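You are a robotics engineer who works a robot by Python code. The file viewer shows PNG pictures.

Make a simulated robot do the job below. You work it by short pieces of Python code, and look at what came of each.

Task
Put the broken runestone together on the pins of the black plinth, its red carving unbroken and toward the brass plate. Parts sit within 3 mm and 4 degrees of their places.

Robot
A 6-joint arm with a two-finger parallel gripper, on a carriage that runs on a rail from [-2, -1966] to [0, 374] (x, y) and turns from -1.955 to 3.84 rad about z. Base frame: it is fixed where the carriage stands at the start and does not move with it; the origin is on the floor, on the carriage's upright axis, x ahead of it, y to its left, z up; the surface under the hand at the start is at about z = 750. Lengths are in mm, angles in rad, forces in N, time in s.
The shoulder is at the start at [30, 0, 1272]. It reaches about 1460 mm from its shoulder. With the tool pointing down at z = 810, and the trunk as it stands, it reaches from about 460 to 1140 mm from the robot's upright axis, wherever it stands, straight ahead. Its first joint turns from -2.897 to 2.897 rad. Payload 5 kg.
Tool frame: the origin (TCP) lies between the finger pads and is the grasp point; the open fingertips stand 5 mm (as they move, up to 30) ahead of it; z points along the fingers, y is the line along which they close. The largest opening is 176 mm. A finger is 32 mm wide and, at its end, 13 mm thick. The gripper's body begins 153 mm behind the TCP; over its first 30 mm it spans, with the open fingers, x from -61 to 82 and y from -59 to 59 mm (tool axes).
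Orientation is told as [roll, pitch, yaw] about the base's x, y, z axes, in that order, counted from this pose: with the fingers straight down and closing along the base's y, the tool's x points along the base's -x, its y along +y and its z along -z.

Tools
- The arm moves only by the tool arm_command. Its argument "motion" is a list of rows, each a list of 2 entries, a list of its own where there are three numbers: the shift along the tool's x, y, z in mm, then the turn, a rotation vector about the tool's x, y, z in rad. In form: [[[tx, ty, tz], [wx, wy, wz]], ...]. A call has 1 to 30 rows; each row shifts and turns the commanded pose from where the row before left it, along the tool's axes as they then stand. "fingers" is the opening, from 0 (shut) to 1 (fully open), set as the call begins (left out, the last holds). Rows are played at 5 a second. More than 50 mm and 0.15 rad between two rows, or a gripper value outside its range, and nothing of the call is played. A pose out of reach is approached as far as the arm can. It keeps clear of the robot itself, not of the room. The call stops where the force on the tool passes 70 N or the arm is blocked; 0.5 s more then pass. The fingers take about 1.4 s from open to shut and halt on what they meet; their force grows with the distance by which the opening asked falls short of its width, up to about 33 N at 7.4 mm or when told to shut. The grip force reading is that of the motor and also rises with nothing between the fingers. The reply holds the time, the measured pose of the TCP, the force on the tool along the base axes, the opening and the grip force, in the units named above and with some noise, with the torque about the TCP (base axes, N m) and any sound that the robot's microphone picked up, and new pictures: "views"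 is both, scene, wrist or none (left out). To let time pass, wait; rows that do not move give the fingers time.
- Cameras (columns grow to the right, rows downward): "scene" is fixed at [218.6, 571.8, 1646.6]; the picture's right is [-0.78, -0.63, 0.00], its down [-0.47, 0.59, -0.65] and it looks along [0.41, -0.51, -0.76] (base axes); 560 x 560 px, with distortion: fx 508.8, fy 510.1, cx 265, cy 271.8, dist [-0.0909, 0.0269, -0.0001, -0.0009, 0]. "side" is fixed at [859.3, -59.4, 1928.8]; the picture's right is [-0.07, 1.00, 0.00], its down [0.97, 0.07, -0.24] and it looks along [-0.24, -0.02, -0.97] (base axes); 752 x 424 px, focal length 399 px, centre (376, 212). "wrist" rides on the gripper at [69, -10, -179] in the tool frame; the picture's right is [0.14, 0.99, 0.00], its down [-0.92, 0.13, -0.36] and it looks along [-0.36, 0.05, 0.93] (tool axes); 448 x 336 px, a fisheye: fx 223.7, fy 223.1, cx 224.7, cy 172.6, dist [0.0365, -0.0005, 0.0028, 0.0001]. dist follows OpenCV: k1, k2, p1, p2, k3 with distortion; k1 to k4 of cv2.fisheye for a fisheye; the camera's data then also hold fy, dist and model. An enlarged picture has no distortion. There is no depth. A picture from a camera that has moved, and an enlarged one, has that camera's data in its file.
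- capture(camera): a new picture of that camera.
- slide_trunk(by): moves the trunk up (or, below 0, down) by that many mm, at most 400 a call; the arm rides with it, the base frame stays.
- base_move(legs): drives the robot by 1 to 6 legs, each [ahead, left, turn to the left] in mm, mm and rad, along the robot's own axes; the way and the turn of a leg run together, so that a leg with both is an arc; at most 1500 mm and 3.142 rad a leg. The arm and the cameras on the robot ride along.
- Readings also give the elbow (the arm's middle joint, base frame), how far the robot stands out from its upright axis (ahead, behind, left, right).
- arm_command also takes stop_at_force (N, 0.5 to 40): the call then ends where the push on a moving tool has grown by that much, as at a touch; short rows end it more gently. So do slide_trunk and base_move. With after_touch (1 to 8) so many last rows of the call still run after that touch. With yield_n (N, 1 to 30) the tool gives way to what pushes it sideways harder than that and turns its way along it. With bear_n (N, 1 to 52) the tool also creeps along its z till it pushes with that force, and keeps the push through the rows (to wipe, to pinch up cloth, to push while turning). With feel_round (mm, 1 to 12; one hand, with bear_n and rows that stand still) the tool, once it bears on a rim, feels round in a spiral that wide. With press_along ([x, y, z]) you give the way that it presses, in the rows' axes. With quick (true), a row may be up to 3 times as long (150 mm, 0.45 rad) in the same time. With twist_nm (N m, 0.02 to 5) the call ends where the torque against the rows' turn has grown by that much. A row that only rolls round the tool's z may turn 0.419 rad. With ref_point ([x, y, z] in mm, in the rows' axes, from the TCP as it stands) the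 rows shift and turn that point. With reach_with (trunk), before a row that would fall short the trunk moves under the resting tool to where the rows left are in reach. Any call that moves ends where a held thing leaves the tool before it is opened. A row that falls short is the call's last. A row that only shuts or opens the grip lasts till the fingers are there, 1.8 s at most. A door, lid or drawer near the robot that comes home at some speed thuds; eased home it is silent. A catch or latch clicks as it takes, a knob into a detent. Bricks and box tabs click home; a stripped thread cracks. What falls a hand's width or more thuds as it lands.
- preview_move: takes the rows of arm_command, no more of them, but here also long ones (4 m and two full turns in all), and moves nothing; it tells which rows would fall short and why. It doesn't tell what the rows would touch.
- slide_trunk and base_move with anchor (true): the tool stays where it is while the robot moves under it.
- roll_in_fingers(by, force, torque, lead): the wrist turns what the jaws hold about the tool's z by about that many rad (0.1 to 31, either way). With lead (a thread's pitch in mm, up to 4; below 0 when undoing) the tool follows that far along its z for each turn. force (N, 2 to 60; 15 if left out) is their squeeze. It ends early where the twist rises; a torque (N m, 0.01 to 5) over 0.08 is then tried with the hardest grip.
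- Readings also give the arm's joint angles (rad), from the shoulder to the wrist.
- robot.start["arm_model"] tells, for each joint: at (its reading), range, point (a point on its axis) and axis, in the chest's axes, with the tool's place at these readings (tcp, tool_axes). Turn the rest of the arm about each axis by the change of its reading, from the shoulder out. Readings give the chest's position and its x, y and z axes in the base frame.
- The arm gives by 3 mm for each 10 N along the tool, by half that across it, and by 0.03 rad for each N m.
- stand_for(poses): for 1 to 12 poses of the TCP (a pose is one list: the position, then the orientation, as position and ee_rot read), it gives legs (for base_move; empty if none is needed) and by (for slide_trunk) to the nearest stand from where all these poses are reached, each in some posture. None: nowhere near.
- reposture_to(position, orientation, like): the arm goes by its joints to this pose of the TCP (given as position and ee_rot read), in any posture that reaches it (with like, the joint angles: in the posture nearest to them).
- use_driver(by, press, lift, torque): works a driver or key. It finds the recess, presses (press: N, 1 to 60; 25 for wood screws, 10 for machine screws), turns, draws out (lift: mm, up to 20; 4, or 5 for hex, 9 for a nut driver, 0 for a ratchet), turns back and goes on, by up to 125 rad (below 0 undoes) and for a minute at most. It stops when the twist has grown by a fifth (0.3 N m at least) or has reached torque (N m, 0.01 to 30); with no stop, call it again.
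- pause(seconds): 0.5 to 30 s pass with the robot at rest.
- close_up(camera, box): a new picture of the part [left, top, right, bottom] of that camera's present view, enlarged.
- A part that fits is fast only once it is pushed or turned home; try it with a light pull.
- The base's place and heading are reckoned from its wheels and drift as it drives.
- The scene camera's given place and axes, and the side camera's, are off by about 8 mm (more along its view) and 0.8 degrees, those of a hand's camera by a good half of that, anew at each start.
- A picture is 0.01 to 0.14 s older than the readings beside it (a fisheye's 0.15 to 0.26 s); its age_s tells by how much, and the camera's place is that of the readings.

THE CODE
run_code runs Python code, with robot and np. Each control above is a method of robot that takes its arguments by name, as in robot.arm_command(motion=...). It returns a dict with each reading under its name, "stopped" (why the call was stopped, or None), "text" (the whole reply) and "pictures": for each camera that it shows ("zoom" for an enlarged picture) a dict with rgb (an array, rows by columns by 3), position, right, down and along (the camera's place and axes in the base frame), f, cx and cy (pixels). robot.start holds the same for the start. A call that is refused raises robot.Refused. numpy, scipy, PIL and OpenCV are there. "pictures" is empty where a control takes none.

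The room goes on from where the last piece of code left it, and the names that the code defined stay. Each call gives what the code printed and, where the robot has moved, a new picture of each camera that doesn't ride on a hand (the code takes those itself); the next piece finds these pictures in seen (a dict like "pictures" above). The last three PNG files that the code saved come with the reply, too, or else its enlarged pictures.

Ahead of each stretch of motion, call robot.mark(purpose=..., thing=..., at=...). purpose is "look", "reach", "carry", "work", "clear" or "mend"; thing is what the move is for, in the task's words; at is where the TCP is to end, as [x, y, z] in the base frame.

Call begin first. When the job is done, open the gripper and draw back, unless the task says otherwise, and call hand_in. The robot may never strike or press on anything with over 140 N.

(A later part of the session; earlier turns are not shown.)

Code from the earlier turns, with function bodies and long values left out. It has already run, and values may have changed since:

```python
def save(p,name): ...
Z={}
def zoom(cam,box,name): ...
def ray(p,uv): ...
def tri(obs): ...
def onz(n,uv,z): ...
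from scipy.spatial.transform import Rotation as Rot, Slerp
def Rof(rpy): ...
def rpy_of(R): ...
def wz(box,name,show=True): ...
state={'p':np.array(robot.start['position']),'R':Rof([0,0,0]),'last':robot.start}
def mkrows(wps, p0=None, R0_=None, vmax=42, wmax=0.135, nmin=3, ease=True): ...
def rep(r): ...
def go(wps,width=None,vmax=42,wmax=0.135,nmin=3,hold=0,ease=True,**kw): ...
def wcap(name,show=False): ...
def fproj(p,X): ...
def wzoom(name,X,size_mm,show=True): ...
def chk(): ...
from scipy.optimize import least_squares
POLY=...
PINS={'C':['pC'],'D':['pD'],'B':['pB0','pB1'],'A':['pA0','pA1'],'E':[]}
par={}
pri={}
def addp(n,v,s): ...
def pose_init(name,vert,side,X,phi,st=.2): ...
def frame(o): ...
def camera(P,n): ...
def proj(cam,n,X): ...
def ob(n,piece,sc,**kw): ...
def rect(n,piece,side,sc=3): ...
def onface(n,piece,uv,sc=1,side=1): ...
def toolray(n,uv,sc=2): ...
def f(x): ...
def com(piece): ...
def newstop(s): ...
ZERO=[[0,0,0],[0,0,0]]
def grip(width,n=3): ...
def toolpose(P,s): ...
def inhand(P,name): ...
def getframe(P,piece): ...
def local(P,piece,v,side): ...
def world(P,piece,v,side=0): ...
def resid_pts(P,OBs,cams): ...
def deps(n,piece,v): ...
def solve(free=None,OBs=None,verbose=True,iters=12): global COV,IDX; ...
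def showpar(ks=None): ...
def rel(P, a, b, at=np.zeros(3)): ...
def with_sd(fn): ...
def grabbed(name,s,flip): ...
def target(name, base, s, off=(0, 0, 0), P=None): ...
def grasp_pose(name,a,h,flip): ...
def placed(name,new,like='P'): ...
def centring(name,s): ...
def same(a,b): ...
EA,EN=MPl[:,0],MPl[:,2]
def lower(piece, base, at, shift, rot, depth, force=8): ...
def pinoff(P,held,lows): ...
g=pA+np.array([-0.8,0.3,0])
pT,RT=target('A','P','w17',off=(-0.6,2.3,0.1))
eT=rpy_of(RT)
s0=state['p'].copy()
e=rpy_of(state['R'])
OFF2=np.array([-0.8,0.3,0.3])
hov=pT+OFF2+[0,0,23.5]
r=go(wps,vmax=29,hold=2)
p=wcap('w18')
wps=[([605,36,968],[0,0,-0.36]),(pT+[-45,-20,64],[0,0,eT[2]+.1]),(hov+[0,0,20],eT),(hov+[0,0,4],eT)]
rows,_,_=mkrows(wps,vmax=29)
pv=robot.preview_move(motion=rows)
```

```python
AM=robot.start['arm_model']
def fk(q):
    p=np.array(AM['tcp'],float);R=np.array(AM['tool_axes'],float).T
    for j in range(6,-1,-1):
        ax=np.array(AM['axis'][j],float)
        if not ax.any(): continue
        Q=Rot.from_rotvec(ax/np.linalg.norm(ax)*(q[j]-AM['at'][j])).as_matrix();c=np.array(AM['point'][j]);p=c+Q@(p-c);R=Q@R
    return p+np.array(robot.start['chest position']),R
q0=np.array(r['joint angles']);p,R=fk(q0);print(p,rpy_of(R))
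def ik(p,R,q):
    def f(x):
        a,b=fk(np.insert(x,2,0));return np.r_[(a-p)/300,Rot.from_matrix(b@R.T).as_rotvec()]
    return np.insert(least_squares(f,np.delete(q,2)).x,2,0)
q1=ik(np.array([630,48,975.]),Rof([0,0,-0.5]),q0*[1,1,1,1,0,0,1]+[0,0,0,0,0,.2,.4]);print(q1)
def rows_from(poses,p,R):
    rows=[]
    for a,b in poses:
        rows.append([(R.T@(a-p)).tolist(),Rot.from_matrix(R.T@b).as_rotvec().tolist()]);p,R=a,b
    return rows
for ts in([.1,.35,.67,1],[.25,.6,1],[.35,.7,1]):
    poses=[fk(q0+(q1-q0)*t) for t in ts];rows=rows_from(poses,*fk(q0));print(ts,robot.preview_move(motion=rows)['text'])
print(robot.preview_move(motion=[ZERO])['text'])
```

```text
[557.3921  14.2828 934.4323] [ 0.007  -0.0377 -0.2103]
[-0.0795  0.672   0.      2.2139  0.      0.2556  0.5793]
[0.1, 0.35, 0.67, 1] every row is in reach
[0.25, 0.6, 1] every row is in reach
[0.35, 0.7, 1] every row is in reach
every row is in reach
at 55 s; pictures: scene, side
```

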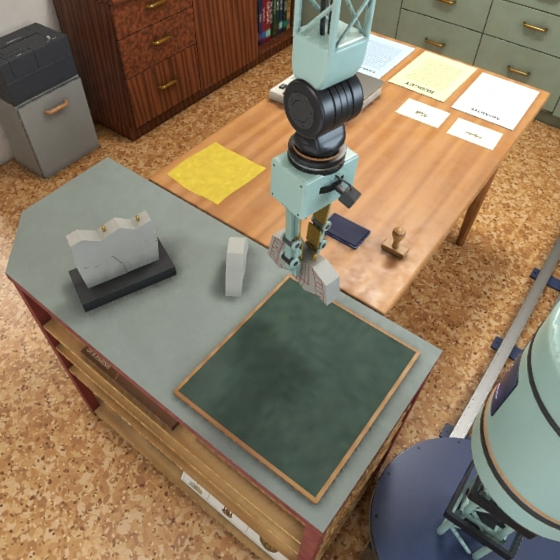

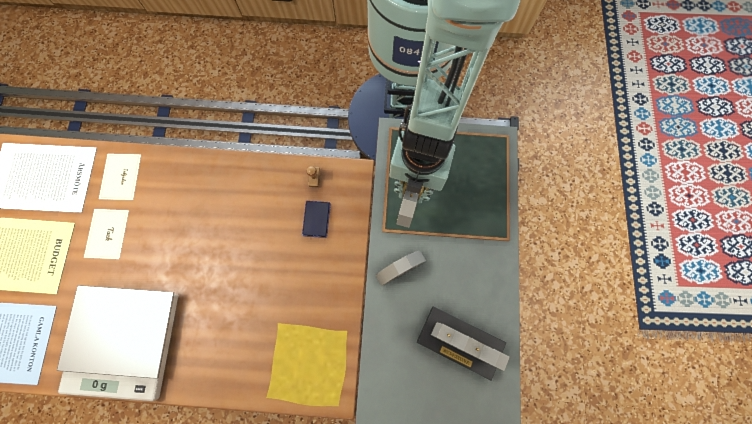

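```python
poses=[fk(q0+(q1-q0)*t) for t in [.12,.36,.67,1]];rows=rows_from(poses,*fk(q0))
pa=np.array(r['position']);Ra=Rof(r['ee_rot'])
for t_,w_ in rows: pa=pa+Ra@np.array(t_);Ra=Ra@Rot.from_rotvec(w_).as_matrix()
print(pa,rpy_of(Ra))
wps=[(pT+[-50,-22,64],[0,0,eT[2]+.15]),(hov+[0,0,20],eT),(hov+[0,0,2],eT)]
rows2,pe,Re=mkrows(wps,p0=pa,R0_=Ra,vmax=27,ease=False)
# ease the last row
t_,w_=rows2[-1];rows2=rows2[:-1]+[[(np.array(t_)*.7).tolist(),w_],[(np.array(t_)*.3).tolist(),[0,0,0]]]
allrows=rows+rows2+[ZERO]*2
pv=robot.preview_move(motion=allrows)['text'];print(len(allrows),pv)
assert 'every row' in pv
robot.mark(purpose='carry',thing='third-row piece of the runestone',at=(pT+OFF2).round(1).tolist())
r=robot.arm_command(motion=allrows);state.update(last=r,p=pe,R=Re);print(pe,rpy_of(Re));rep(r)
p=wcap('w18');print(p['position'])
wzoom('w18A',np.array(r['position'])+[0,0,-20]+EA*15,220)
zoom('scene',[40,150,190,320],'s18');Z['s18']['cam']='scene'
zoom('side',[395,300,535,385],'d18');Z['d18']['cam']='side'
```

```text
[629.8002  47.9919 976.0853] [ 0.002   0.0003 -0.5007]
21 every row is in reach
[929.8355 176.3447 989.4851] [-0.002   0.0077 -1.955 ]
{'stopped': None, 'time_s': 59.3, 'position': [929.6, 177.0, 988.9], 'ee_rot': [-0.001, 0.001, -1.952], 'wrist_force': [-0.7, -0.5, -4.5], 'ft_torque': [0.02, -0.04, -0.02], 'gripper_width': 36.2, 'gripper_force': 32.6, 'joint angles': [-0.192, 0.939, 0.0, 1.41, 0.003, 0.794, 2.142]}
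  > mean force: [-0.17, -0.21, -5.07]
  > joints allow a turn about the tool's z of: [0.873, -5.061]
  > trunk travel left (down, up): [-239.0, 111.0]
[ 948.4  242.6 1168.2]
w18A [105, 59, 344, 238] (448, 448, 3) 350.0
s18 (560, 560, 3) {'position': array([ 218.6,  571.8, 1646.6]), 'right': array([-0.7806, -0.6251,  0.    ]), 'down': array([-0.4739,  0.5918, -0.6521]), 'along': array([ 0.4076, -0.509 , -0.7581]), 'f': 1647.2, 'cx': 773.4, 'cy': 401.6, 'age_s': 0.098}
d18 (424, 752, 3) {'position': array([ 859.3,  -59.4, 1928.8]), 'right': array([-0.0731,  0.9973,  0.    ]), 'down': array([ 0.9692,  0.071 , -0.236 ]), 'along': array([-0.2354, -0.0172, -0.9717]), 'f': 1989.3, 'cx': -68.0, 'cy': -439.0, 'age_s': 0.078}
at 59 s; pictures: scene, side, w18A.png, s18.png, d18.png
```

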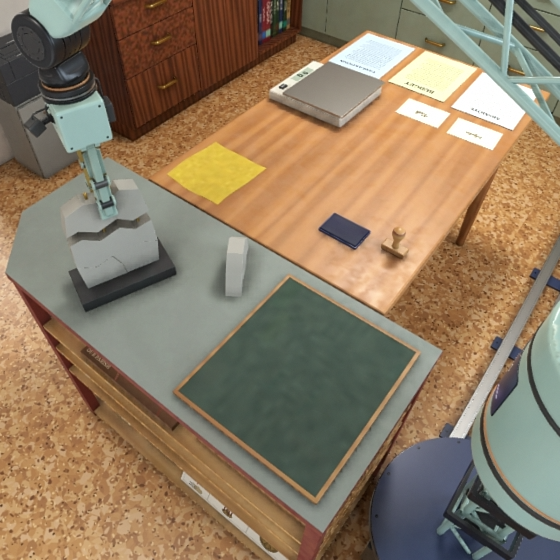

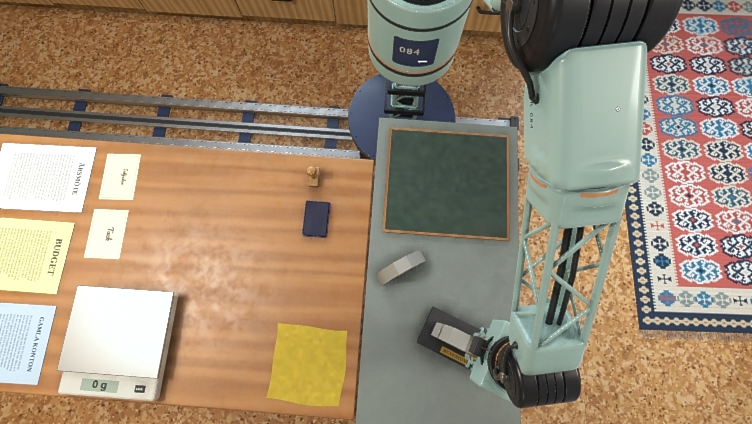

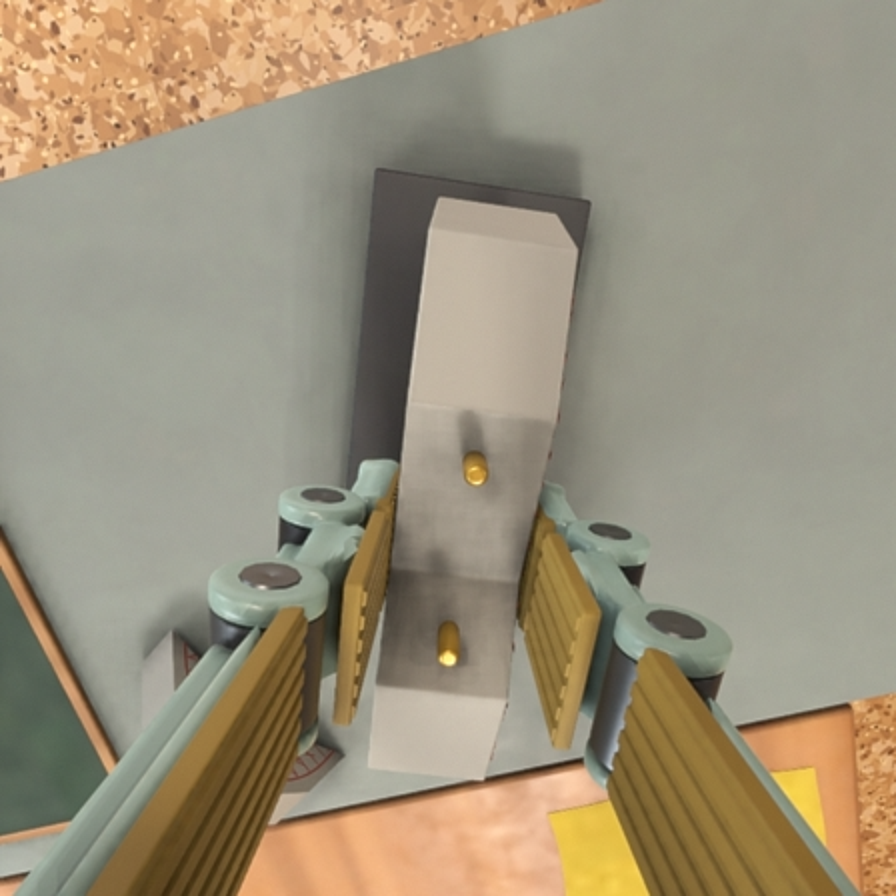

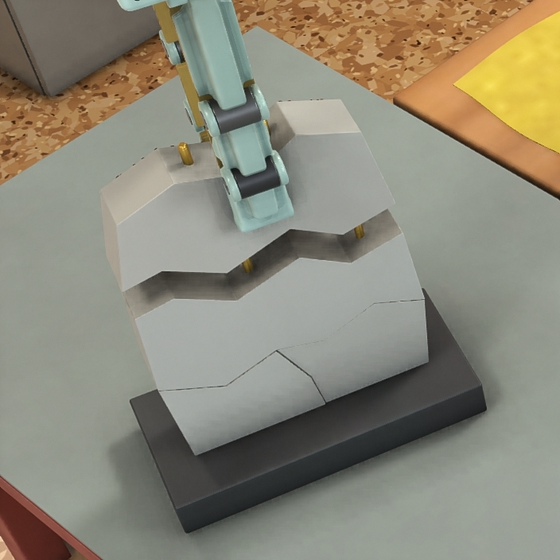

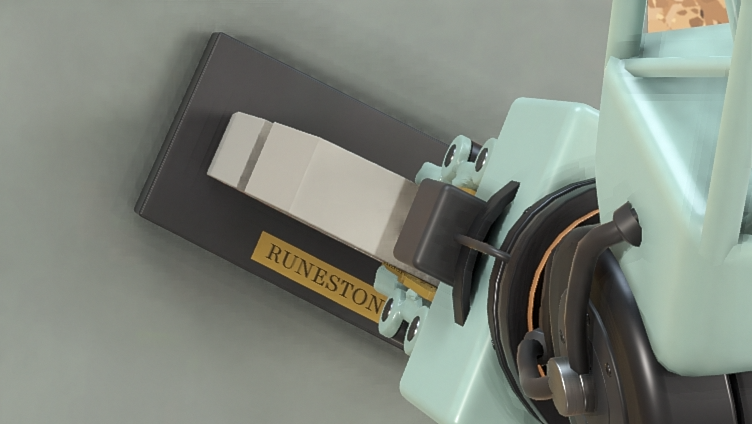

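```python
zoom('scene',[60,168,160,268],'s18b');Z['s18b']['cam']='scene'
```

```text
s18b (560, 560, 3) {'position': array([ 218.6,  571.8, 1646.6]), 'right': array([-0.7806, -0.6251,  0.    ]), 'down': array([-0.4739,  0.5918, -0.6521]), 'along': array([ 0.4076, -0.509 , -0.7581]), 'f': 2763.4, 'cx': 1132.0, 'cy': 576.3, 'age_s': 0.098}
at 59 s; pictures: s18b.png
```

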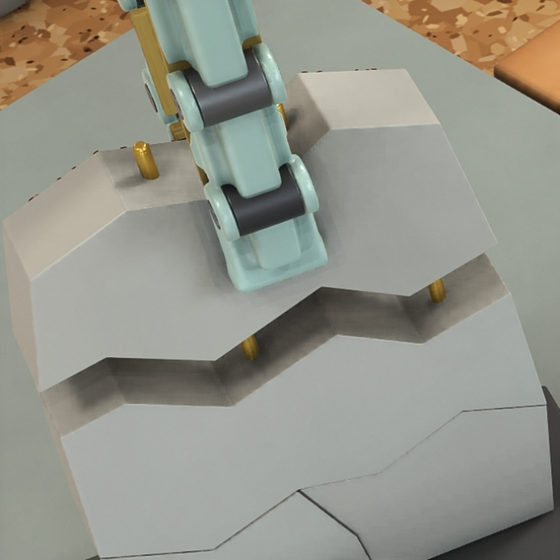

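```python
newstop('w18')
ob('w18A','A@w18',2,b3_4=(430,229),f3_4=(578,250),b3_3=(408,402),f3_3=(555,422),b3_2=(391,568),f3_2=(519,582),b3_1=(375,685),f3_1=(506,699),b3_0=(369,767),f3_0=(483,780),b2_5=(439,197),f2_5=(556,213),pA1=(476,475),pA0=(449,658))
ob('w18A','P',2,c4=(376,168),c1=(591,201))
ob('s18b','A@w18',1,b2_5=(39,391),b2_4=(107,357),b2_3=(216,361),b2_2=(323,287),b2_1=(411,296),b2_0=(498,244),b3_0=(440,124),f3_0=(404,68),b3_1=(333,128),f3_1=(300,72),b3_3=(126,211),f3_3=(96,151),b3_4=(32,282),f3_4=(2,221),pA1=(142,146))
ob('s18b','Bp',1,b2_5=(61,436),b2_4=(125,403),b2_3=(229,407),b2_2=(335,334),b2_1=(421,343),b2_0=(510,293))
ob('d18','A@w18',1,b2_0=(274,122),f2_0=(245,191),b3_0=(321,139),f3_0=(289,213))
NEW=['w18A','s18b','d18'];SD=solve();showpar(['hA','sw18'])
at=np.array([-26.,122,0])
print('A on B',*with_sd(lambda P:rel(P,'A@w18','Bp',at)));print('holes over pins',*with_sd(lambda P:pinoff(P,'A@w18',[('Bp','pB0'),('Bp','pB1')])))
print('B on plinth',*with_sd(lambda P:rel(P,'Bp','P',np.array([0,120.,0]))))
```

```text
it 5 cost 400.1 median px 0.69 n 659
  big ('sD', 'D', '1_1', -1) [ 3.3 -4.1]
  big ('w3D', 'D', '1_0', -1) [ 4.2 -0.9]
  big ('s18b', 'Bp', '2_3', -1) [ 3.1 -0.1]
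hA [  5.1147   0.1979 183.9534  -0.0036  -0.0003  -0.0072] [0.6829 0.6783 1.2976 0.0028 0.002  0.0046]
sw18 [-0.5298  1.2512 -0.4149 -0.0014  0.0001  0.0014] [0.7315 0.6752 0.5285 0.0018 0.002  0.002 ]
A on B [ 0.0259 25.0276  0.1557 -0.003  -0.0011 -0.0087] [0.1616 0.2739 0.2534 0.0054 0.0025 0.0032]
holes over pins [-0.0338 25.3565  0.155   0.0182 24.7121  0.22  ] [0.1322 0.3199 0.2371 0.1282 0.2779 0.2494]
B on plinth [-0.5175  2.3496  0.1976  0.0016  0.0053  0.0022] [0.3644 0.3805 0.3014 0.0051 0.0019 0.0043]
at 59 s; pictures: none, as the robot has not moved
```

```python
robot.mark(purpose='carry',thing='third-row piece of the runestone',at=(state['p']-[0,0,25]).round(1).tolist())
r=lower('A@w18','P',at,(0,-0.3),(0,0,0.007),29,force=10)
p=wcap('w19');print(p['position'])
zoom('scene',[40,150,190,320],'s19');Z['s19']['cam']='scene'
zoom('side',[395,300,535,385],'d19');Z['d19']['cam']='side'
```

```text
10 rows; cmd [929.4 176.1 960.6] [-0.002   0.0147 -1.955 ]
{'stopped': None, 'time_s': 61.7, 'position': [931.1, 175.0, 963.3], 'ee_rot': [-0.003, 0.008, -1.951], 'wrist_force': [-1.6, -0.7, 4.7], 'ft_torque': [-0.04, 0.22, -0.02], 'gripper_width': 36.2, 'gripper_force': 32.5, 'joint angles': [-0.19, 0.963, 0.0, 1.415, 0.012, 0.761, 2.129]}
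  > joints allow a turn about the tool's z of: [0.873, -5.061]
  > trunk travel left (down, up): [-239.0, 111.0]
[ 946.7  241.  1143.1]
s19 (560, 560, 3) {'position': array([ 218.6,  571.8, 1646.6]), 'right': array([-0.7806, -0.6251,  0.    ]), 'down': array([-0.4739,  0.5918, -0.6521]), 'along': array([ 0.4076, -0.509 , -0.7581]), 'f': 1647.2, 'cx': 773.4, 'cy': 401.6, 'age_s': 0.097}
d19 (424, 752, 3) {'position': array([ 859.3,  -59.4, 1928.8]), 'right': array([-0.0731,  0.9973,  0.    ]), 'down': array([ 0.9692,  0.071 , -0.236 ]), 'along': array([-0.2354, -0.0172, -0.9717]), 'f': 1989.3, 'cx': -68.0, 'cy': -439.0, 'age_s': 0.077}
at 62 s; pictures: scene, side, s19.png, d19.png
```

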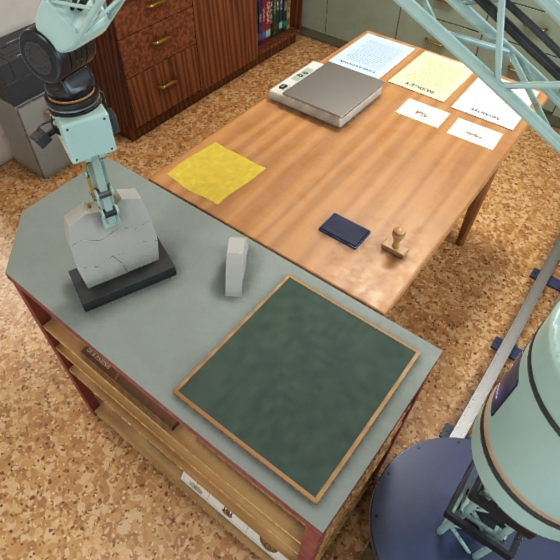

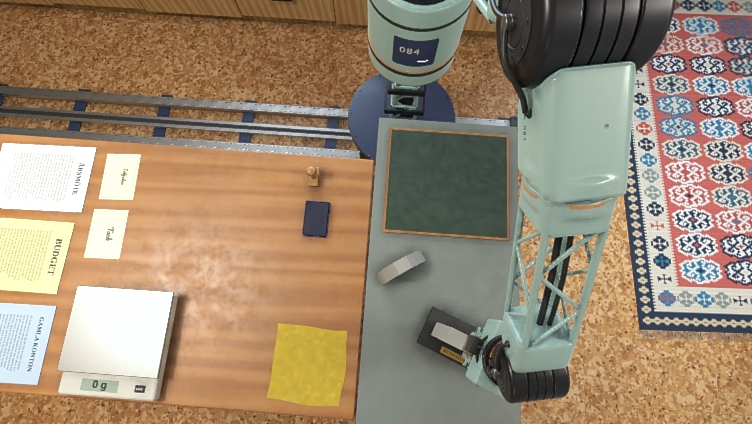

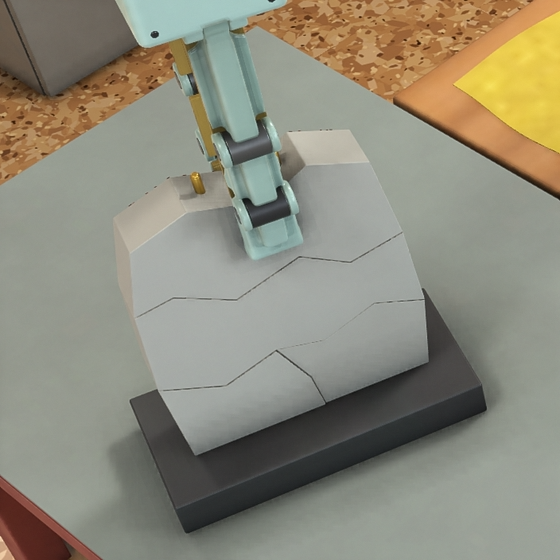

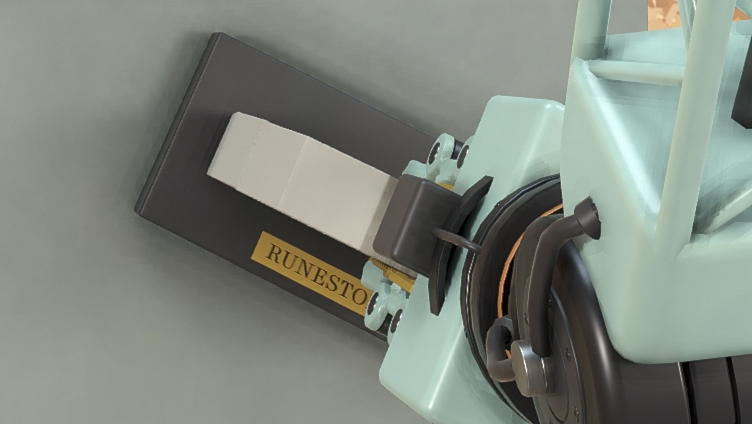

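```python
state['R']=Rot.from_rotvec([0,-0.005,0]).as_matrix()@state['R']
s0=state['p'].copy();e=rpy_of(state['R'])
pE,RE=grasp_pose('E',-1.2,255,1);eE=rpy_of(RE);print(pE,eE)
g=pE+np.array([-0.8,0.3,0]);up=-RE[:,2]
wps=[(s0+[0,0,58],e),(s0+[-30,-25,78],[0,0,e[2]+.1]),(g+up*115+[22,20,0],[eE[0],eE[1],eE[2]-.1]),(g+up*60,eE),(g,eE)]
rows,_,_=mkrows(wps,vmax=28);pv=robot.preview_move(motion=rows)['text'];print(len(rows),pv);assert 'every row' in pv
robot.mark(purpose='clear',thing='third-row piece of the runestone',at=(s0+[0,0,60]).round(1).tolist())
r=grip(54,1)
robot.mark(purpose='reach',thing='top piece of the runestone',at=g.round(1).tolist())
r=go(wps,width=54,vmax=28,hold=1)
p=wcap('w20');print(p['position'])
wzoom('w20E',g+[0,0,-10],170)
zoom('scene',[55,170,175,290],'s20');Z['s20']['cam']='scene'
zoom('side',[400,300,540,385],'d20');Z['d20']['cam']='side'
```

```text
[739.8322   3.1627 818.7774] [ 0.0001  0.0379 -0.991 ]
19 every row is in reach
{'stopped': None, 'time_s': 62.7, 'position': [931.2, 175.0, 963.4], 'ee_rot': [-0.003, 0.008, -1.951], 'wrist_force': [-0.8, 0.0, -0.8], 'ft_torque': [0.0, -0.01, 0.01], 'gripper_width': 53.5, 'gripper_force': 0.1, 'joint angles': [-0.188, 0.963, 0.0, 1.415, 0.014, 0.761, 2.129]}
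  > mean force: [0.05, -0.33, -1.14]
  > joints allow a turn about the tool's z of: [0.873, -5.061]
  > trunk travel left (down, up): [-239.0, 111.0]
20 rows; cmd [739.    3.5 818.8] [ 0.0001  0.0379 -0.991 ]
{'stopped': None, 'time_s': 66.9, 'position': [740.2, 3.2, 819.6], 'ee_rot': [-0.01, 0.037, -0.993], 'wrist_force': [-0.4, 0.0, -1.0], 'ft_torque': [0.04, 0.03, 0.0], 'gripper_width': 53.5, 'gripper_force': 0.1, 'joint angles': [0.007, 0.977, 0.0, 1.925, 0.093, 0.269, 0.895]}
  > joints allow a turn about the tool's z of: [2.094, -3.84]
  > trunk travel left (down, up): [-239.0, 111.0]
[ 698.9   51.2 1001.2]
w20E [130, 97, 318, 238] (448, 448, 3) 486.2
s20 (560, 560, 3) {'position': array([ 218.6,  571.8, 1646.6]), 'right': array([-0.7806, -0.6251,  0.    ]), 'down': array([-0.4739,  0.5918, -0.6521]), 'along': array([ 0.4076, -0.509 , -0.7581]), 'f': 2307.8, 'cx': 969.1, 'cy': 472.6, 'age_s': 0.112}
d20 (424, 752, 3) {'position': array([ 859.3,  -59.4, 1928.8]), 'right': array([-0.0731,  0.9973,  0.    ]), 'down': array([ 0.9692,  0.071 , -0.236 ]), 'along': array([-0.2354, -0.0172, -0.9717]), 'f': 1989.3, 'cx': -92.9, 'cy': -439.0, 'age_s': 0.092}
at 67 s; pictures: scene, side, w20E.png, s20.png, d20.png
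```

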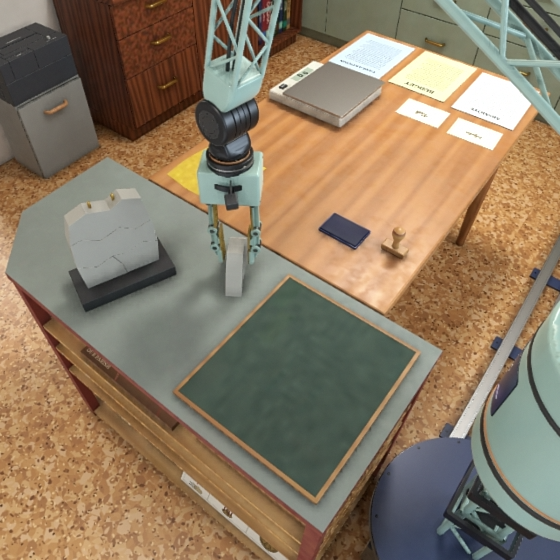

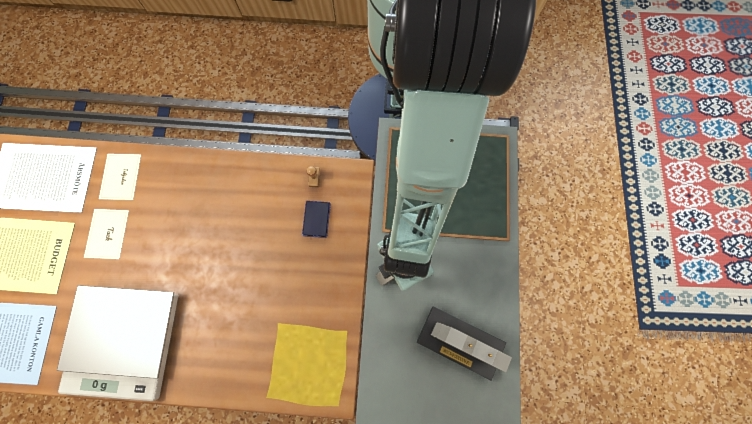

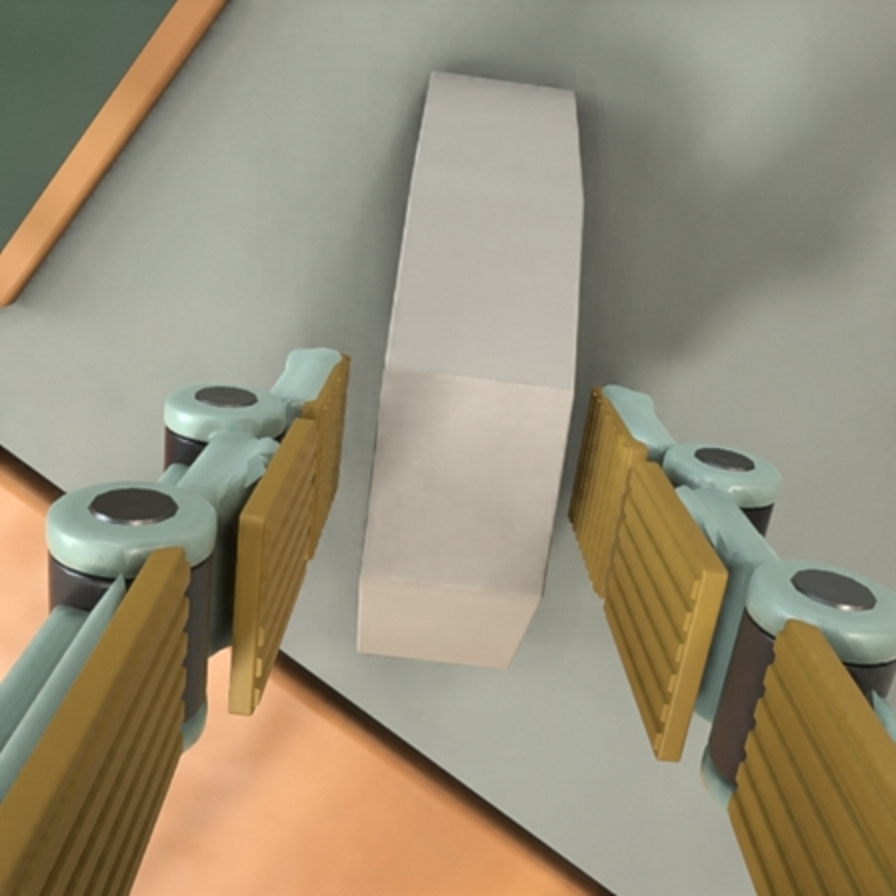

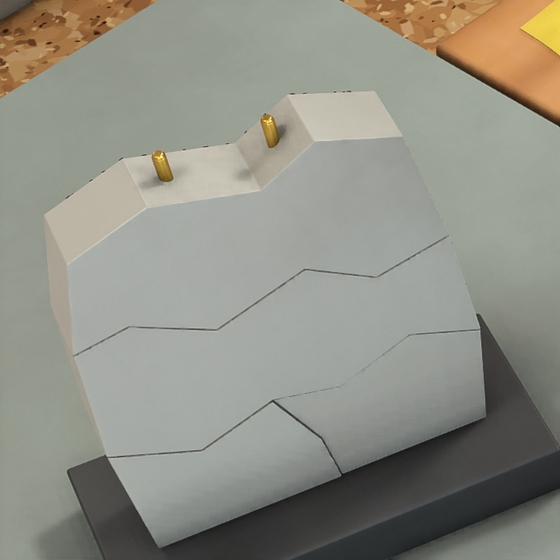

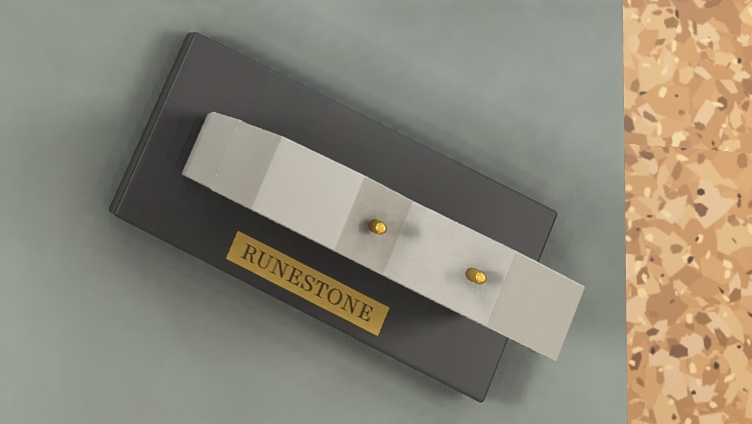

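```python
newstop('w20');placed('A','Ap')
ob('w20E','E',2,b3_4=(431,71),f3_4=(574,91),bT4=(409,189),fT4=(584,211),bT3=(385,368),fT3=(574,390),bT2=(361,576),fT2=(544,596),bT1=(357,652),fT1=(506,668))
ob('s20','Ap',1,b3_4=(67,264),f3_4=(44,215),b3_3=(147,208),f3_3=(121,158),b3_2=(261,190),f3_2=(236,143),b3_1=(315,141),f3_1=(289,94),b3_0=(403,136),f3_0=(374,91),pA1=(159,154),pA0=(267,117),b2_5=(74,355),b2_4=(131,326),b2_3=(218,329),b2_2=(305,269),b2_1=(377,276),b2_0=(448,236))
ob('d20','Ap',1,b3_0=(282,137),f3_0=(251,209),b3_1=(364,175),f3_1=(333,250),b3_2=(413,202),f3_2=(382,275),b3_3=(517,253),f3_3=(486,326),b3_4=(585,287),f3_4=(556,361),pA0=(380,228),pA1=(480,277))
NEW=['w20E','d20','s20'];SD=solve();centring('E','w20')
print('A on plinth',*with_sd(lambda P:rel(P,'Ap','P',np.array([0,190.,0]))))
```

```text
it 5 cost 430.7 median px 0.69 n 699
  big ('sD', 'D', '1_1', -1) [ 3.3 -4.1]
  big ('w3D', 'D', '1_0', -1) [ 4.2 -0.9]
TCP in piece (a,h,n) [ -2.  260.7   0.7] tool y [-0.0016 -0.0067  1.    ] tool z [-0.0029 -1.     -0.0067] model tool [741.    2.7 823.9] [-0.0073  0.035  -0.9932]
A on plinth [-1.1483  2.6509  1.3064  0.0026  0.0049  0.0058] [0.619  0.4181 0.4249 0.0045 0.0019 0.0046]
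at 67 s; pictures: none, as the robot has not moved
```

```python
showpar(['sw16','sw17','sw18','sw20','oE','cwrist','t','vT2','vT3'])
r=grip(20,2)
p=wcap('w21');print(p['position'])
wzoom('w21E',g+[0,0,-10],170)
zoom('scene',[190,215,280,305],'s21');Z['s21']['cam']='scene'
```

```text
sw16 [ 2.1256  0.1895  1.726   0.0001 -0.0026  0.0001] [0.5754 0.6176 0.5016 0.0024 0.0022 0.0018]
sw17 [-0.0993  0.0073  0.3757  0.0001  0.0005 -0.    ] [0.6668 1.196  0.5702 0.0029 0.0022 0.003 ]
sw18 [-0.5664  1.3944 -0.61   -0.0016  0.0003  0.0016] [0.7192 0.6579 0.5193 0.0018 0.002  0.002 ]
sw20 [ 0.5717 -0.6885  4.0299  0.0006 -0.0017  0.0001] [0.6485 0.6627 0.5888 0.0023 0.0023 0.0021]
oE [733.7945  12.2015 563.4291   0.5791   0.0378   0.0005] [0.7041 0.8378 1.3474 0.002  0.0053 0.0016]
cwrist [-2.3701 -1.3821 -0.6514  0.0058 -0.0012  0.0075] [0.3885 0.5557 1.0917 0.0011 0.0012 0.0015]
t [35.42] [0.06]
vT2 [-18.72 272.15] [0.92 0.56]
vT3 [ 21.27 265.01] [0.89 0.56]
{'stopped': None, 'time_s': 67.8, 'position': [739.6, 2.9, 820.5], 'ee_rot': [-0.008, 0.037, -0.993], 'wrist_force': [-1.1, -0.8, 0.1], 'ft_torque': [0.05, 0.04, -0.01], 'gripper_width': 35.9, 'gripper_force': 32.9, 'joint angles': [0.007, 0.976, 0.0, 1.925, 0.094, 0.271, 0.895]}
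  > mean force: [-0.01, 0.19, 0.12]
  > joints allow a turn about the tool's z of: [2.094, -3.84]
  > trunk travel left (down, up): [-239.0, 111.0]
[ 700.2   52.  1002.1]
w21E [129, 97, 316, 237] (448, 448, 3) 489.1
s21 (560, 560, 3) {'position': array([ 218.6,  571.8, 1646.6]), 'right': array([-0.7806, -0.6251,  0.    ]), 'down': array([-0.4739,  0.5918, -0.6521]), 'along': array([ 0.4076, -0.509 , -0.7581]), 'f': 3158.2, 'cx': 466.7, 'cy': 353.2, 'age_s': 0.061}
at 68 s; pictures: scene, side, w21E.png, s21.png
```

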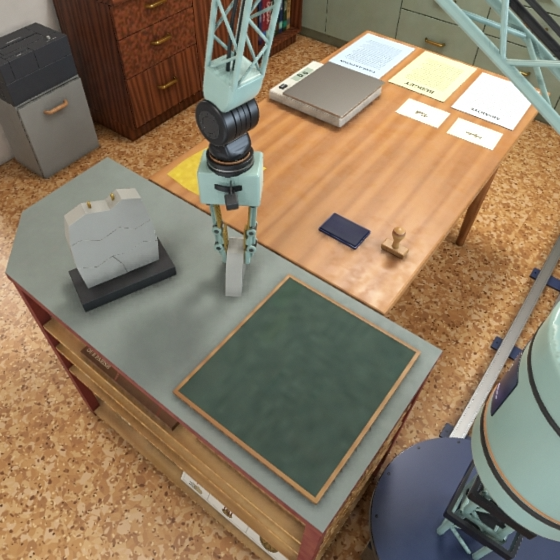

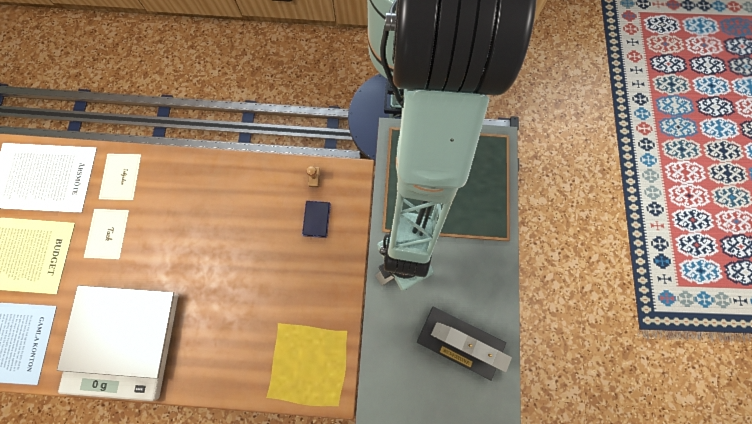

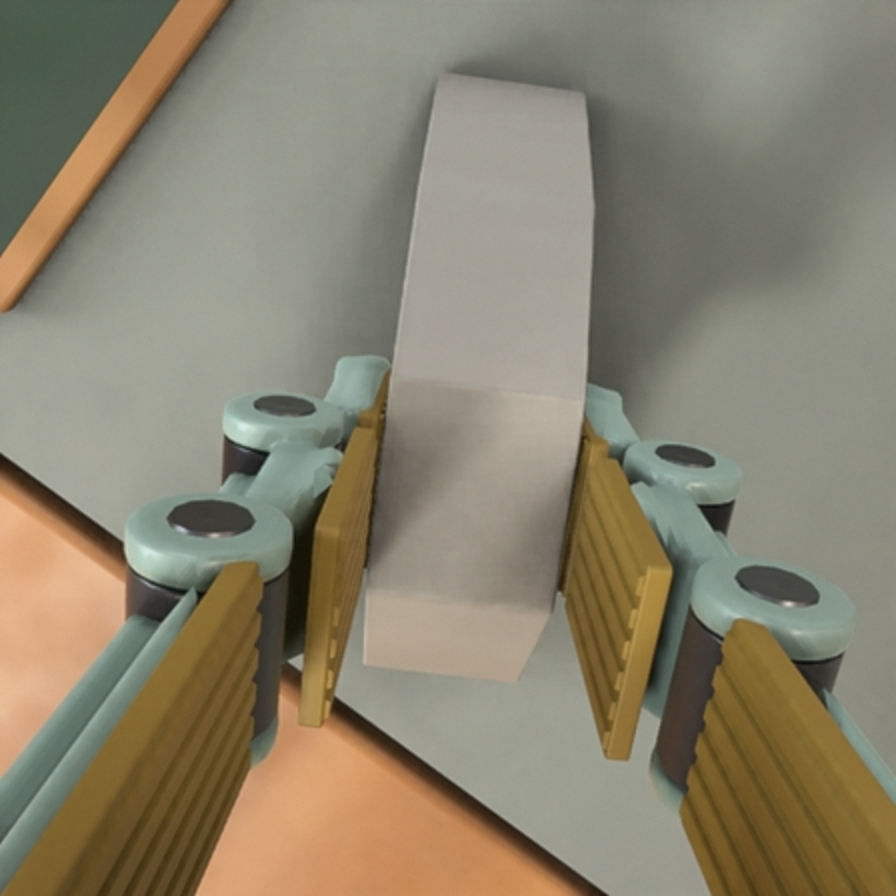

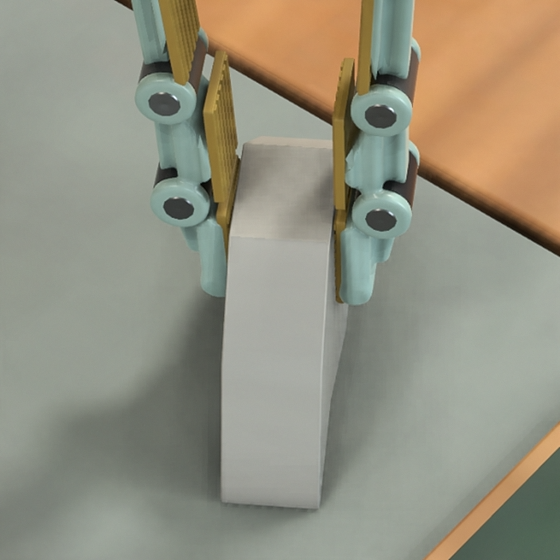

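```python
for s in('w20','w16','w8','w12','w1'): pri['s'+s][1][:3]=[2,2,5]
newstop('w21');grabbed('E','w21',1)
ob('w21E','E@w21',2,b3_4=(439,72),f3_4=(585,93),bT4=(416,193),fT4=(595,215),bT3=(391,376),fT3=(584,400),bT2=(366,586),fT2=(556,605),bT1=(363,664),fT1=(516,681))
ob('s21','E@w21',1,f3_4=(222,501),b3_4=(319,508),fT3=(229,236),bT3=(333,242),fT2=(244,144))
NEW=['w21E','s21'];SD=solve();showpar(['hE','sw20','sw21'])
pT,RT=target('E','Ap','w21',off=(0,0.2,0));eT=rpy_of(RT);print(pT,eT)
rd=state['last'];print('read-cmd',np.array(rd['position'])-state['p'],np.array(rd['ee_rot'])-rpy_of(state['R']))
eT=eT+[0.002,0.002,0]
s0=state['p'].copy();e=rpy_of(state['R']);OFF2=np.array([-0.8,0.3,0.0]);hov=pT+OFF2+[0,0,24]
wps=[(s0+[0,0,60],e),([765,28,1010],[0,0.015,-1.25]),(pT+[-45,-35,62],[eT[0],eT[1],eT[2]+.08]),(hov+[0,0,16],eT),(hov,eT)]
rows,_,_=mkrows(wps,vmax=28);pv=robot.preview_move(motion=rows)['text'];print(len(rows),pv);assert 'every row' in pv
# clearance of the held piece from the stone along the path
def clearance(rows,name,others):
    p,R=state['p'].copy(),state['R'].copy();Oh,Mh=inhand(par,name)
    def cloud(pc):
        q=np.array([par['v'+v] for v in POLY[pc]]);q=np.vstack([np.linspace(a,b,12) for a,b in zip(q,np.roll(q,-1,0))]+[par['v'+v][None] for v in PINS[pc]])
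        return np.vstack([np.c_[q,np.full(len(q),n)] for n in(-18,-9,0,9,18)])
    from scipy.spatial import cKDTree
    tree=cKDTree(np.vstack([frame(par['o'+o])[0]+cloud(o[0])@frame(par['o'+o])[1].T for o in others]));c=Oh+cloud(name)@Mh.T;out=[]
    for t_,w_ in rows:
        p=p+R@np.array(t_);R=R@Rot.from_rotvec(w_).as_matrix();out.append(int(tree.query(p+c@R.T)[0].min()))
    return out
cl=clearance(rows,'E',['Ap','Bp','Cp','Dp']);print(cl);assert min(cl)>=7
robot.mark(purpose='carry',thing='top piece of the runestone',at=(pT+OFF2).round(1).tolist())
r=go(wps,vmax=28,hold=3)
p=wcap('w22');print(p['position'])
wzoom('w22E',np.array(r['position'])+[0,0,-20]+EA*15,200)
zoom('scene',[50,135,150,235],'s22');Z['s22']['cam']='scene'
zoom('side',[400,300,540,385],'d22');Z['d22']['cam']='side'
```

```text
it 4 cost 431.3 median px 0.69 n 714
  big ('sD', 'D', '1_1', -1) [ 3.2 -4.1]
  big ('w3D', 'D', '1_0', -1) [ 4.2 -0.9]
  big ('w21E', 'E@w21', 'T2', 1) [-2.3  2.6]
  big ('s21', 'E@w21', 'T3', -1) [-3.5  0.3]
hE [  2.4245   1.059  257.6922  -0.0073   0.0005   0.0035] [1.014  0.9955 1.3676 0.0036 0.003  0.0057]
sw20 [ 0.7739 -0.5488  4.928   0.0009 -0.0015  0.    ] [0.6915 0.7072 0.6435 0.0023 0.0024 0.0021]
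sw21 [-0.3254 -0.6026  0.8173 -0.0005  0.0004  0.    ] [0.6823 0.6878 0.6458 0.0024 0.0024 0.0025]
[ 933.863   179.1537 1038.1977] [-0.0091  0.0016 -1.9517]
read-cmd [ 0.5678 -0.5627  1.7226] [-0.0081 -0.0009 -0.002 ]
19 every row is in reach
[158, 159, 159, 155, 151, 145, 136, 125, 108, 87, 71, 59, 45, 43, 36, 39, 29, 17, 9]
22 rows; cmd [ 933.1  179.5 1062.2] [-0.0071  0.0036 -1.9517]
{'stopped': None, 'time_s': 72.3, 'position': [933.8, 179.2, 1060.0], 'ee_rot': [-0.006, -0.006, -1.953], 'wrist_force': [-0.8, -0.6, -4.9], 'ft_torque': [0.03, 0.02, 0.03], 'gripper_width': 35.9, 'gripper_force': 32.6, 'joint angles': [-0.197, 0.88, 0.0, 1.361, -0.003, 0.909, 2.152]}
  > mean force: [0.06, -0.04, -3.65]
  > joints allow a turn about the tool's z of: [0.873, -5.061]
  > trunk travel left (down, up): [-239.0, 111.0]
[ 953.8  247.8 1239.1]
w22E [117, 69, 333, 231] (448, 448, 3) 400.9
s22 (560, 560, 3) {'position': array([ 218.6,  571.8, 1646.6]), 'right': array([-0.7806, -0.6251,  0.    ]), 'down': array([-0.4739,  0.5918, -0.6521]), 'along': array([ 0.4076, -0.509 , -0.7581]), 'f': 2742.1, 'cx': 1182.7, 'cy': 754.9, 'age_s': 0.093}
d22 (424, 752, 3) {'position': array([ 859.3,  -59.4, 1928.8]), 'right': array([-0.0731,  0.9973,  0.    ]), 'down': array([ 0.9692,  0.071 , -0.236 ]), 'along': array([-0.2354, -0.0172, -0.9717]), 'f': 1989.3, 'cx': -92.9, 'cy': -439.0, 'age_s': 0.073}
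at 72 s; pictures: scene, side, w22E.png, s22.png, d22.png
```

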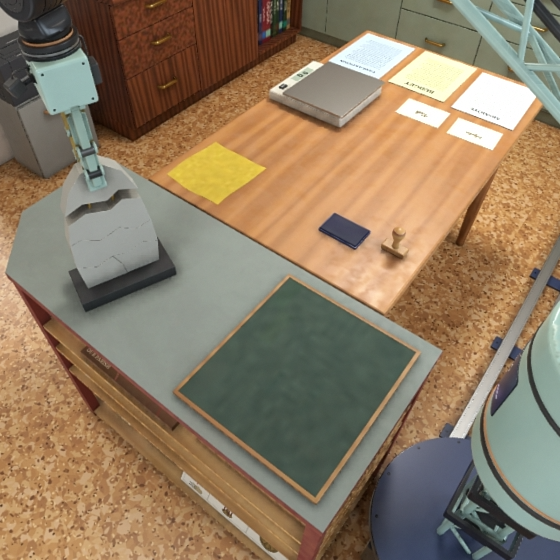

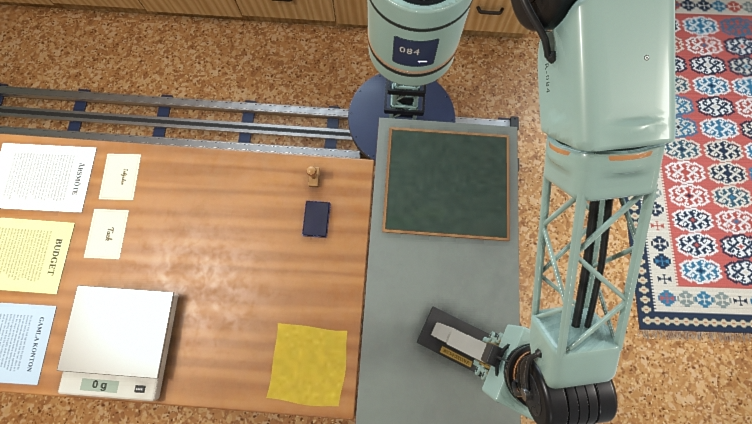

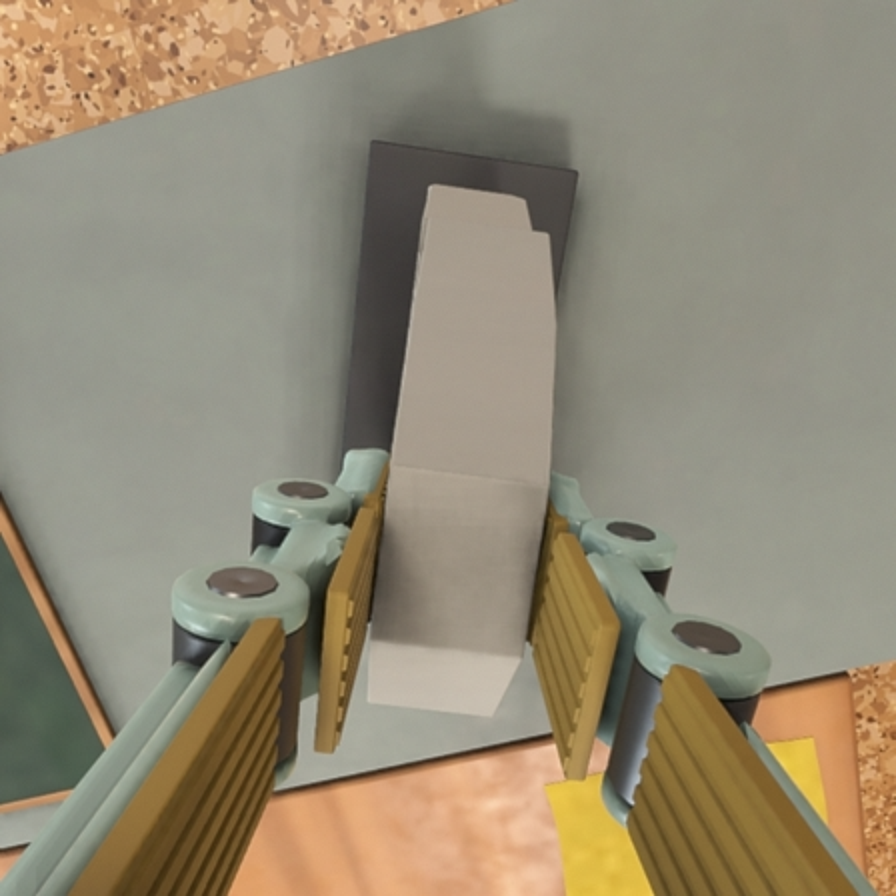

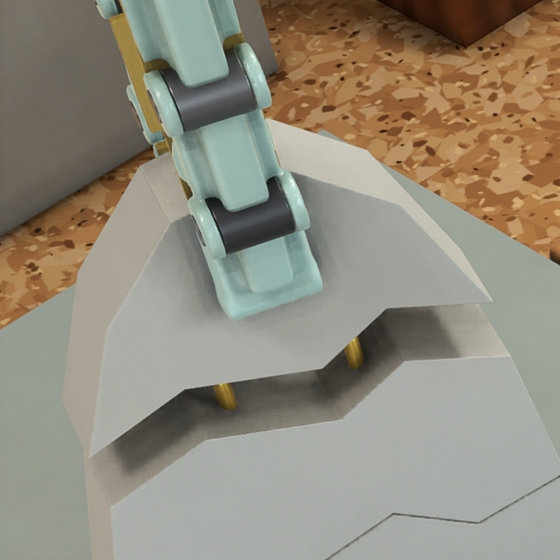

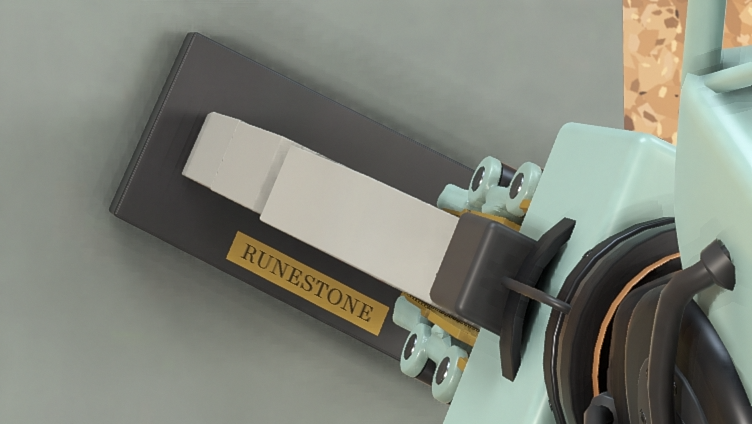

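```python
newstop('w22')
ob('w22E','E@w22',2,f3_4=(548,233),fT4=(557,323),bT3=(391,464),fT3=(549,484),bT2=(371,641),fT2=(524,657),bT1=(368,703),fT1=(491,716))
ob('w22E','P',2,c4=(371,141),c1=(578,171))
ob('w22E','Bp',2,b2_5=(431,185),f2_5=(523,198))
ob('s22','E@w22',1,b3_4=(91,458),f3_4=(62,402),b3_3=(184,389),b3_2=(322,369),b3_1=(386,309),b3_0=(494,301),bT1=(402,206),fT1=(367,151),bT3=(168,225),fT3=(137,168),bT4=(108,331),fT4=(78,272))
ob('s22','Ap',1,b3_4=(111,506),b3_3=(204,440),b3_2=(340,419),b3_1=(404,361),b3_0=(510,355))
ob('d22','E@w22',1,b3_0=(291,147),f3_0=(260,220))
NEW=['w22E','s22','d22'];SD=solve();showpar(['hE','sw22'])
at=np.array([0.,194,0])
print('E on A',*with_sd(lambda P:rel(P,'E@w22','Ap',at)));print('holes over pins',*with_sd(lambda P:pinoff(P,'E@w22',[('Ap','pA0'),('Ap','pA1')])))
print('A on plinth',*with_sd(lambda P:rel(P,'Ap','P',at)))
```

```text
it 11 cost 461.5 median px 0.69 n 745
  big ('sD', 'D', '1_1', -1) [ 3.2 -4. ]
  big ('w3D', 'D', '1_0', -1) [ 4.2 -0.9]
  big ('w21E', 'E@w21', 'T4', -1) [ 1.6 -4. ]
  big ('w22E', 'E@w22', 'T4', 1) [-0.8  2.6]
  big ('s22', 'E@w22', '3_4', -1) [-1.8  2.5]
hE [  1.6851   1.105  257.4647  -0.0069   0.0016  -0.    ] [0.8385 0.7748 1.3111 0.0026 0.0024 0.005 ]
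sw22 [ 0.9135  1.1757 -0.2778 -0.0032  0.0009  0.002 ] [0.738  0.6539 0.5852 0.0017 0.0019 0.0021]
E on A [ 1.0909 22.5338  2.5487 -0.0038  0.0027 -0.0162] [0.1568 0.2694 0.2643 0.0048 0.0026 0.0031]
holes over pins [ 1.0374 22.933   2.6876  1.039  22.1599  2.5578] [0.1226 0.2802 0.2414 0.1224 0.2794 0.2758]
A on plinth [-1.1343  2.6849  1.2585  0.004   0.0039  0.0056] [0.6312 0.4117 0.4258 0.0043 0.0018 0.0046]
at 72 s; pictures: none, as the robot has not moved
```

```python
def lower2(piece,base,at,shift,rot,depth,force=8):
    Ob,Mb=getframe(par,base);Oh,Mh=getframe(par,piece);pt,Rt=toolpose(par,piece.split('@')[1])
    dR=Rot.from_rotvec(Mb@np.array(rot,float)).as_matrix();c=Oh+Mh@at
    p0=state['p']+(dR@(pt-c)-(pt-c))+Mb@np.array([shift[0],0,shift[1]]);R=dR@state['R'];e=rpy_of(R)
    r=go([(p0-[0,0,1.5],e),(p0-[0,0,depth],e)],vmax=2.5,ease=False,stop_at_force=force)
    if r['stopped']: state['p']=np.array([p0[0],p0[1],r['position'][2]]);state['R']=R
    return r
robot.mark(purpose='carry',thing='top piece of the runestone',at=(state['p']-[2.5,0,24]).round(1).tolist())
r=lower2('E@w22','P',at,(-0.9,-3.0),(0,-0.002,0.012),26.5,force=10)
p=wcap('w23');print(p['position'])
zoom('scene',[40,140,190,320],'s23');Z['s23']['cam']='scene'
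zoom('side',[400,300,540,385],'d23');Z['d23']['cam']='side'
```

```text
12 rows; cmd [ 929.7  179.  1035.7] [-0.007   0.0156 -1.9537]
{'stopped': None, 'time_s': 74.9, 'position': [932.4, 178.3, 1038.2], 'ee_rot': [-0.01, 0.002, -1.954], 'wrist_force': [-0.4, -0.1, 3.6], 'ft_torque': [0.07, 0.08, 0.04], 'gripper_width': 35.9, 'gripper_force': 32.5, 'joint angles': [-0.192, 0.897, 0.0, 1.382, 0.012, 0.869, 2.138]}
  > joints allow a turn about the tool's z of: [0.873, -5.061]
  > trunk travel left (down, up): [-239.0, 111.0]
[ 950.6  246.1 1217. ]
s23 (560, 560, 3) {'position': array([ 218.6,  571.8, 1646.6]), 'right': array([-0.7806, -0.6251,  0.    ]), 'down': array([-0.4739,  0.5918, -0.6521]), 'along': array([ 0.4076, -0.509 , -0.7581]), 'f': 1554.6, 'cx': 746.0, 'cy': 410.5, 'age_s': 0.092}
d23 (424, 752, 3) {'position': array([ 859.3,  -59.4, 1928.8]), 'right': array([-0.0731,  0.9973,  0.    ]), 'down': array([ 0.9692,  0.071 , -0.236 ]), 'along': array([-0.2354, -0.0172, -0.9717]), 'f': 1989.3, 'cx': -92.9, 'cy': -439.0, 'age_s': 0.072}
at 75 s; pictures: scene, side, s23.png, d23.png
```

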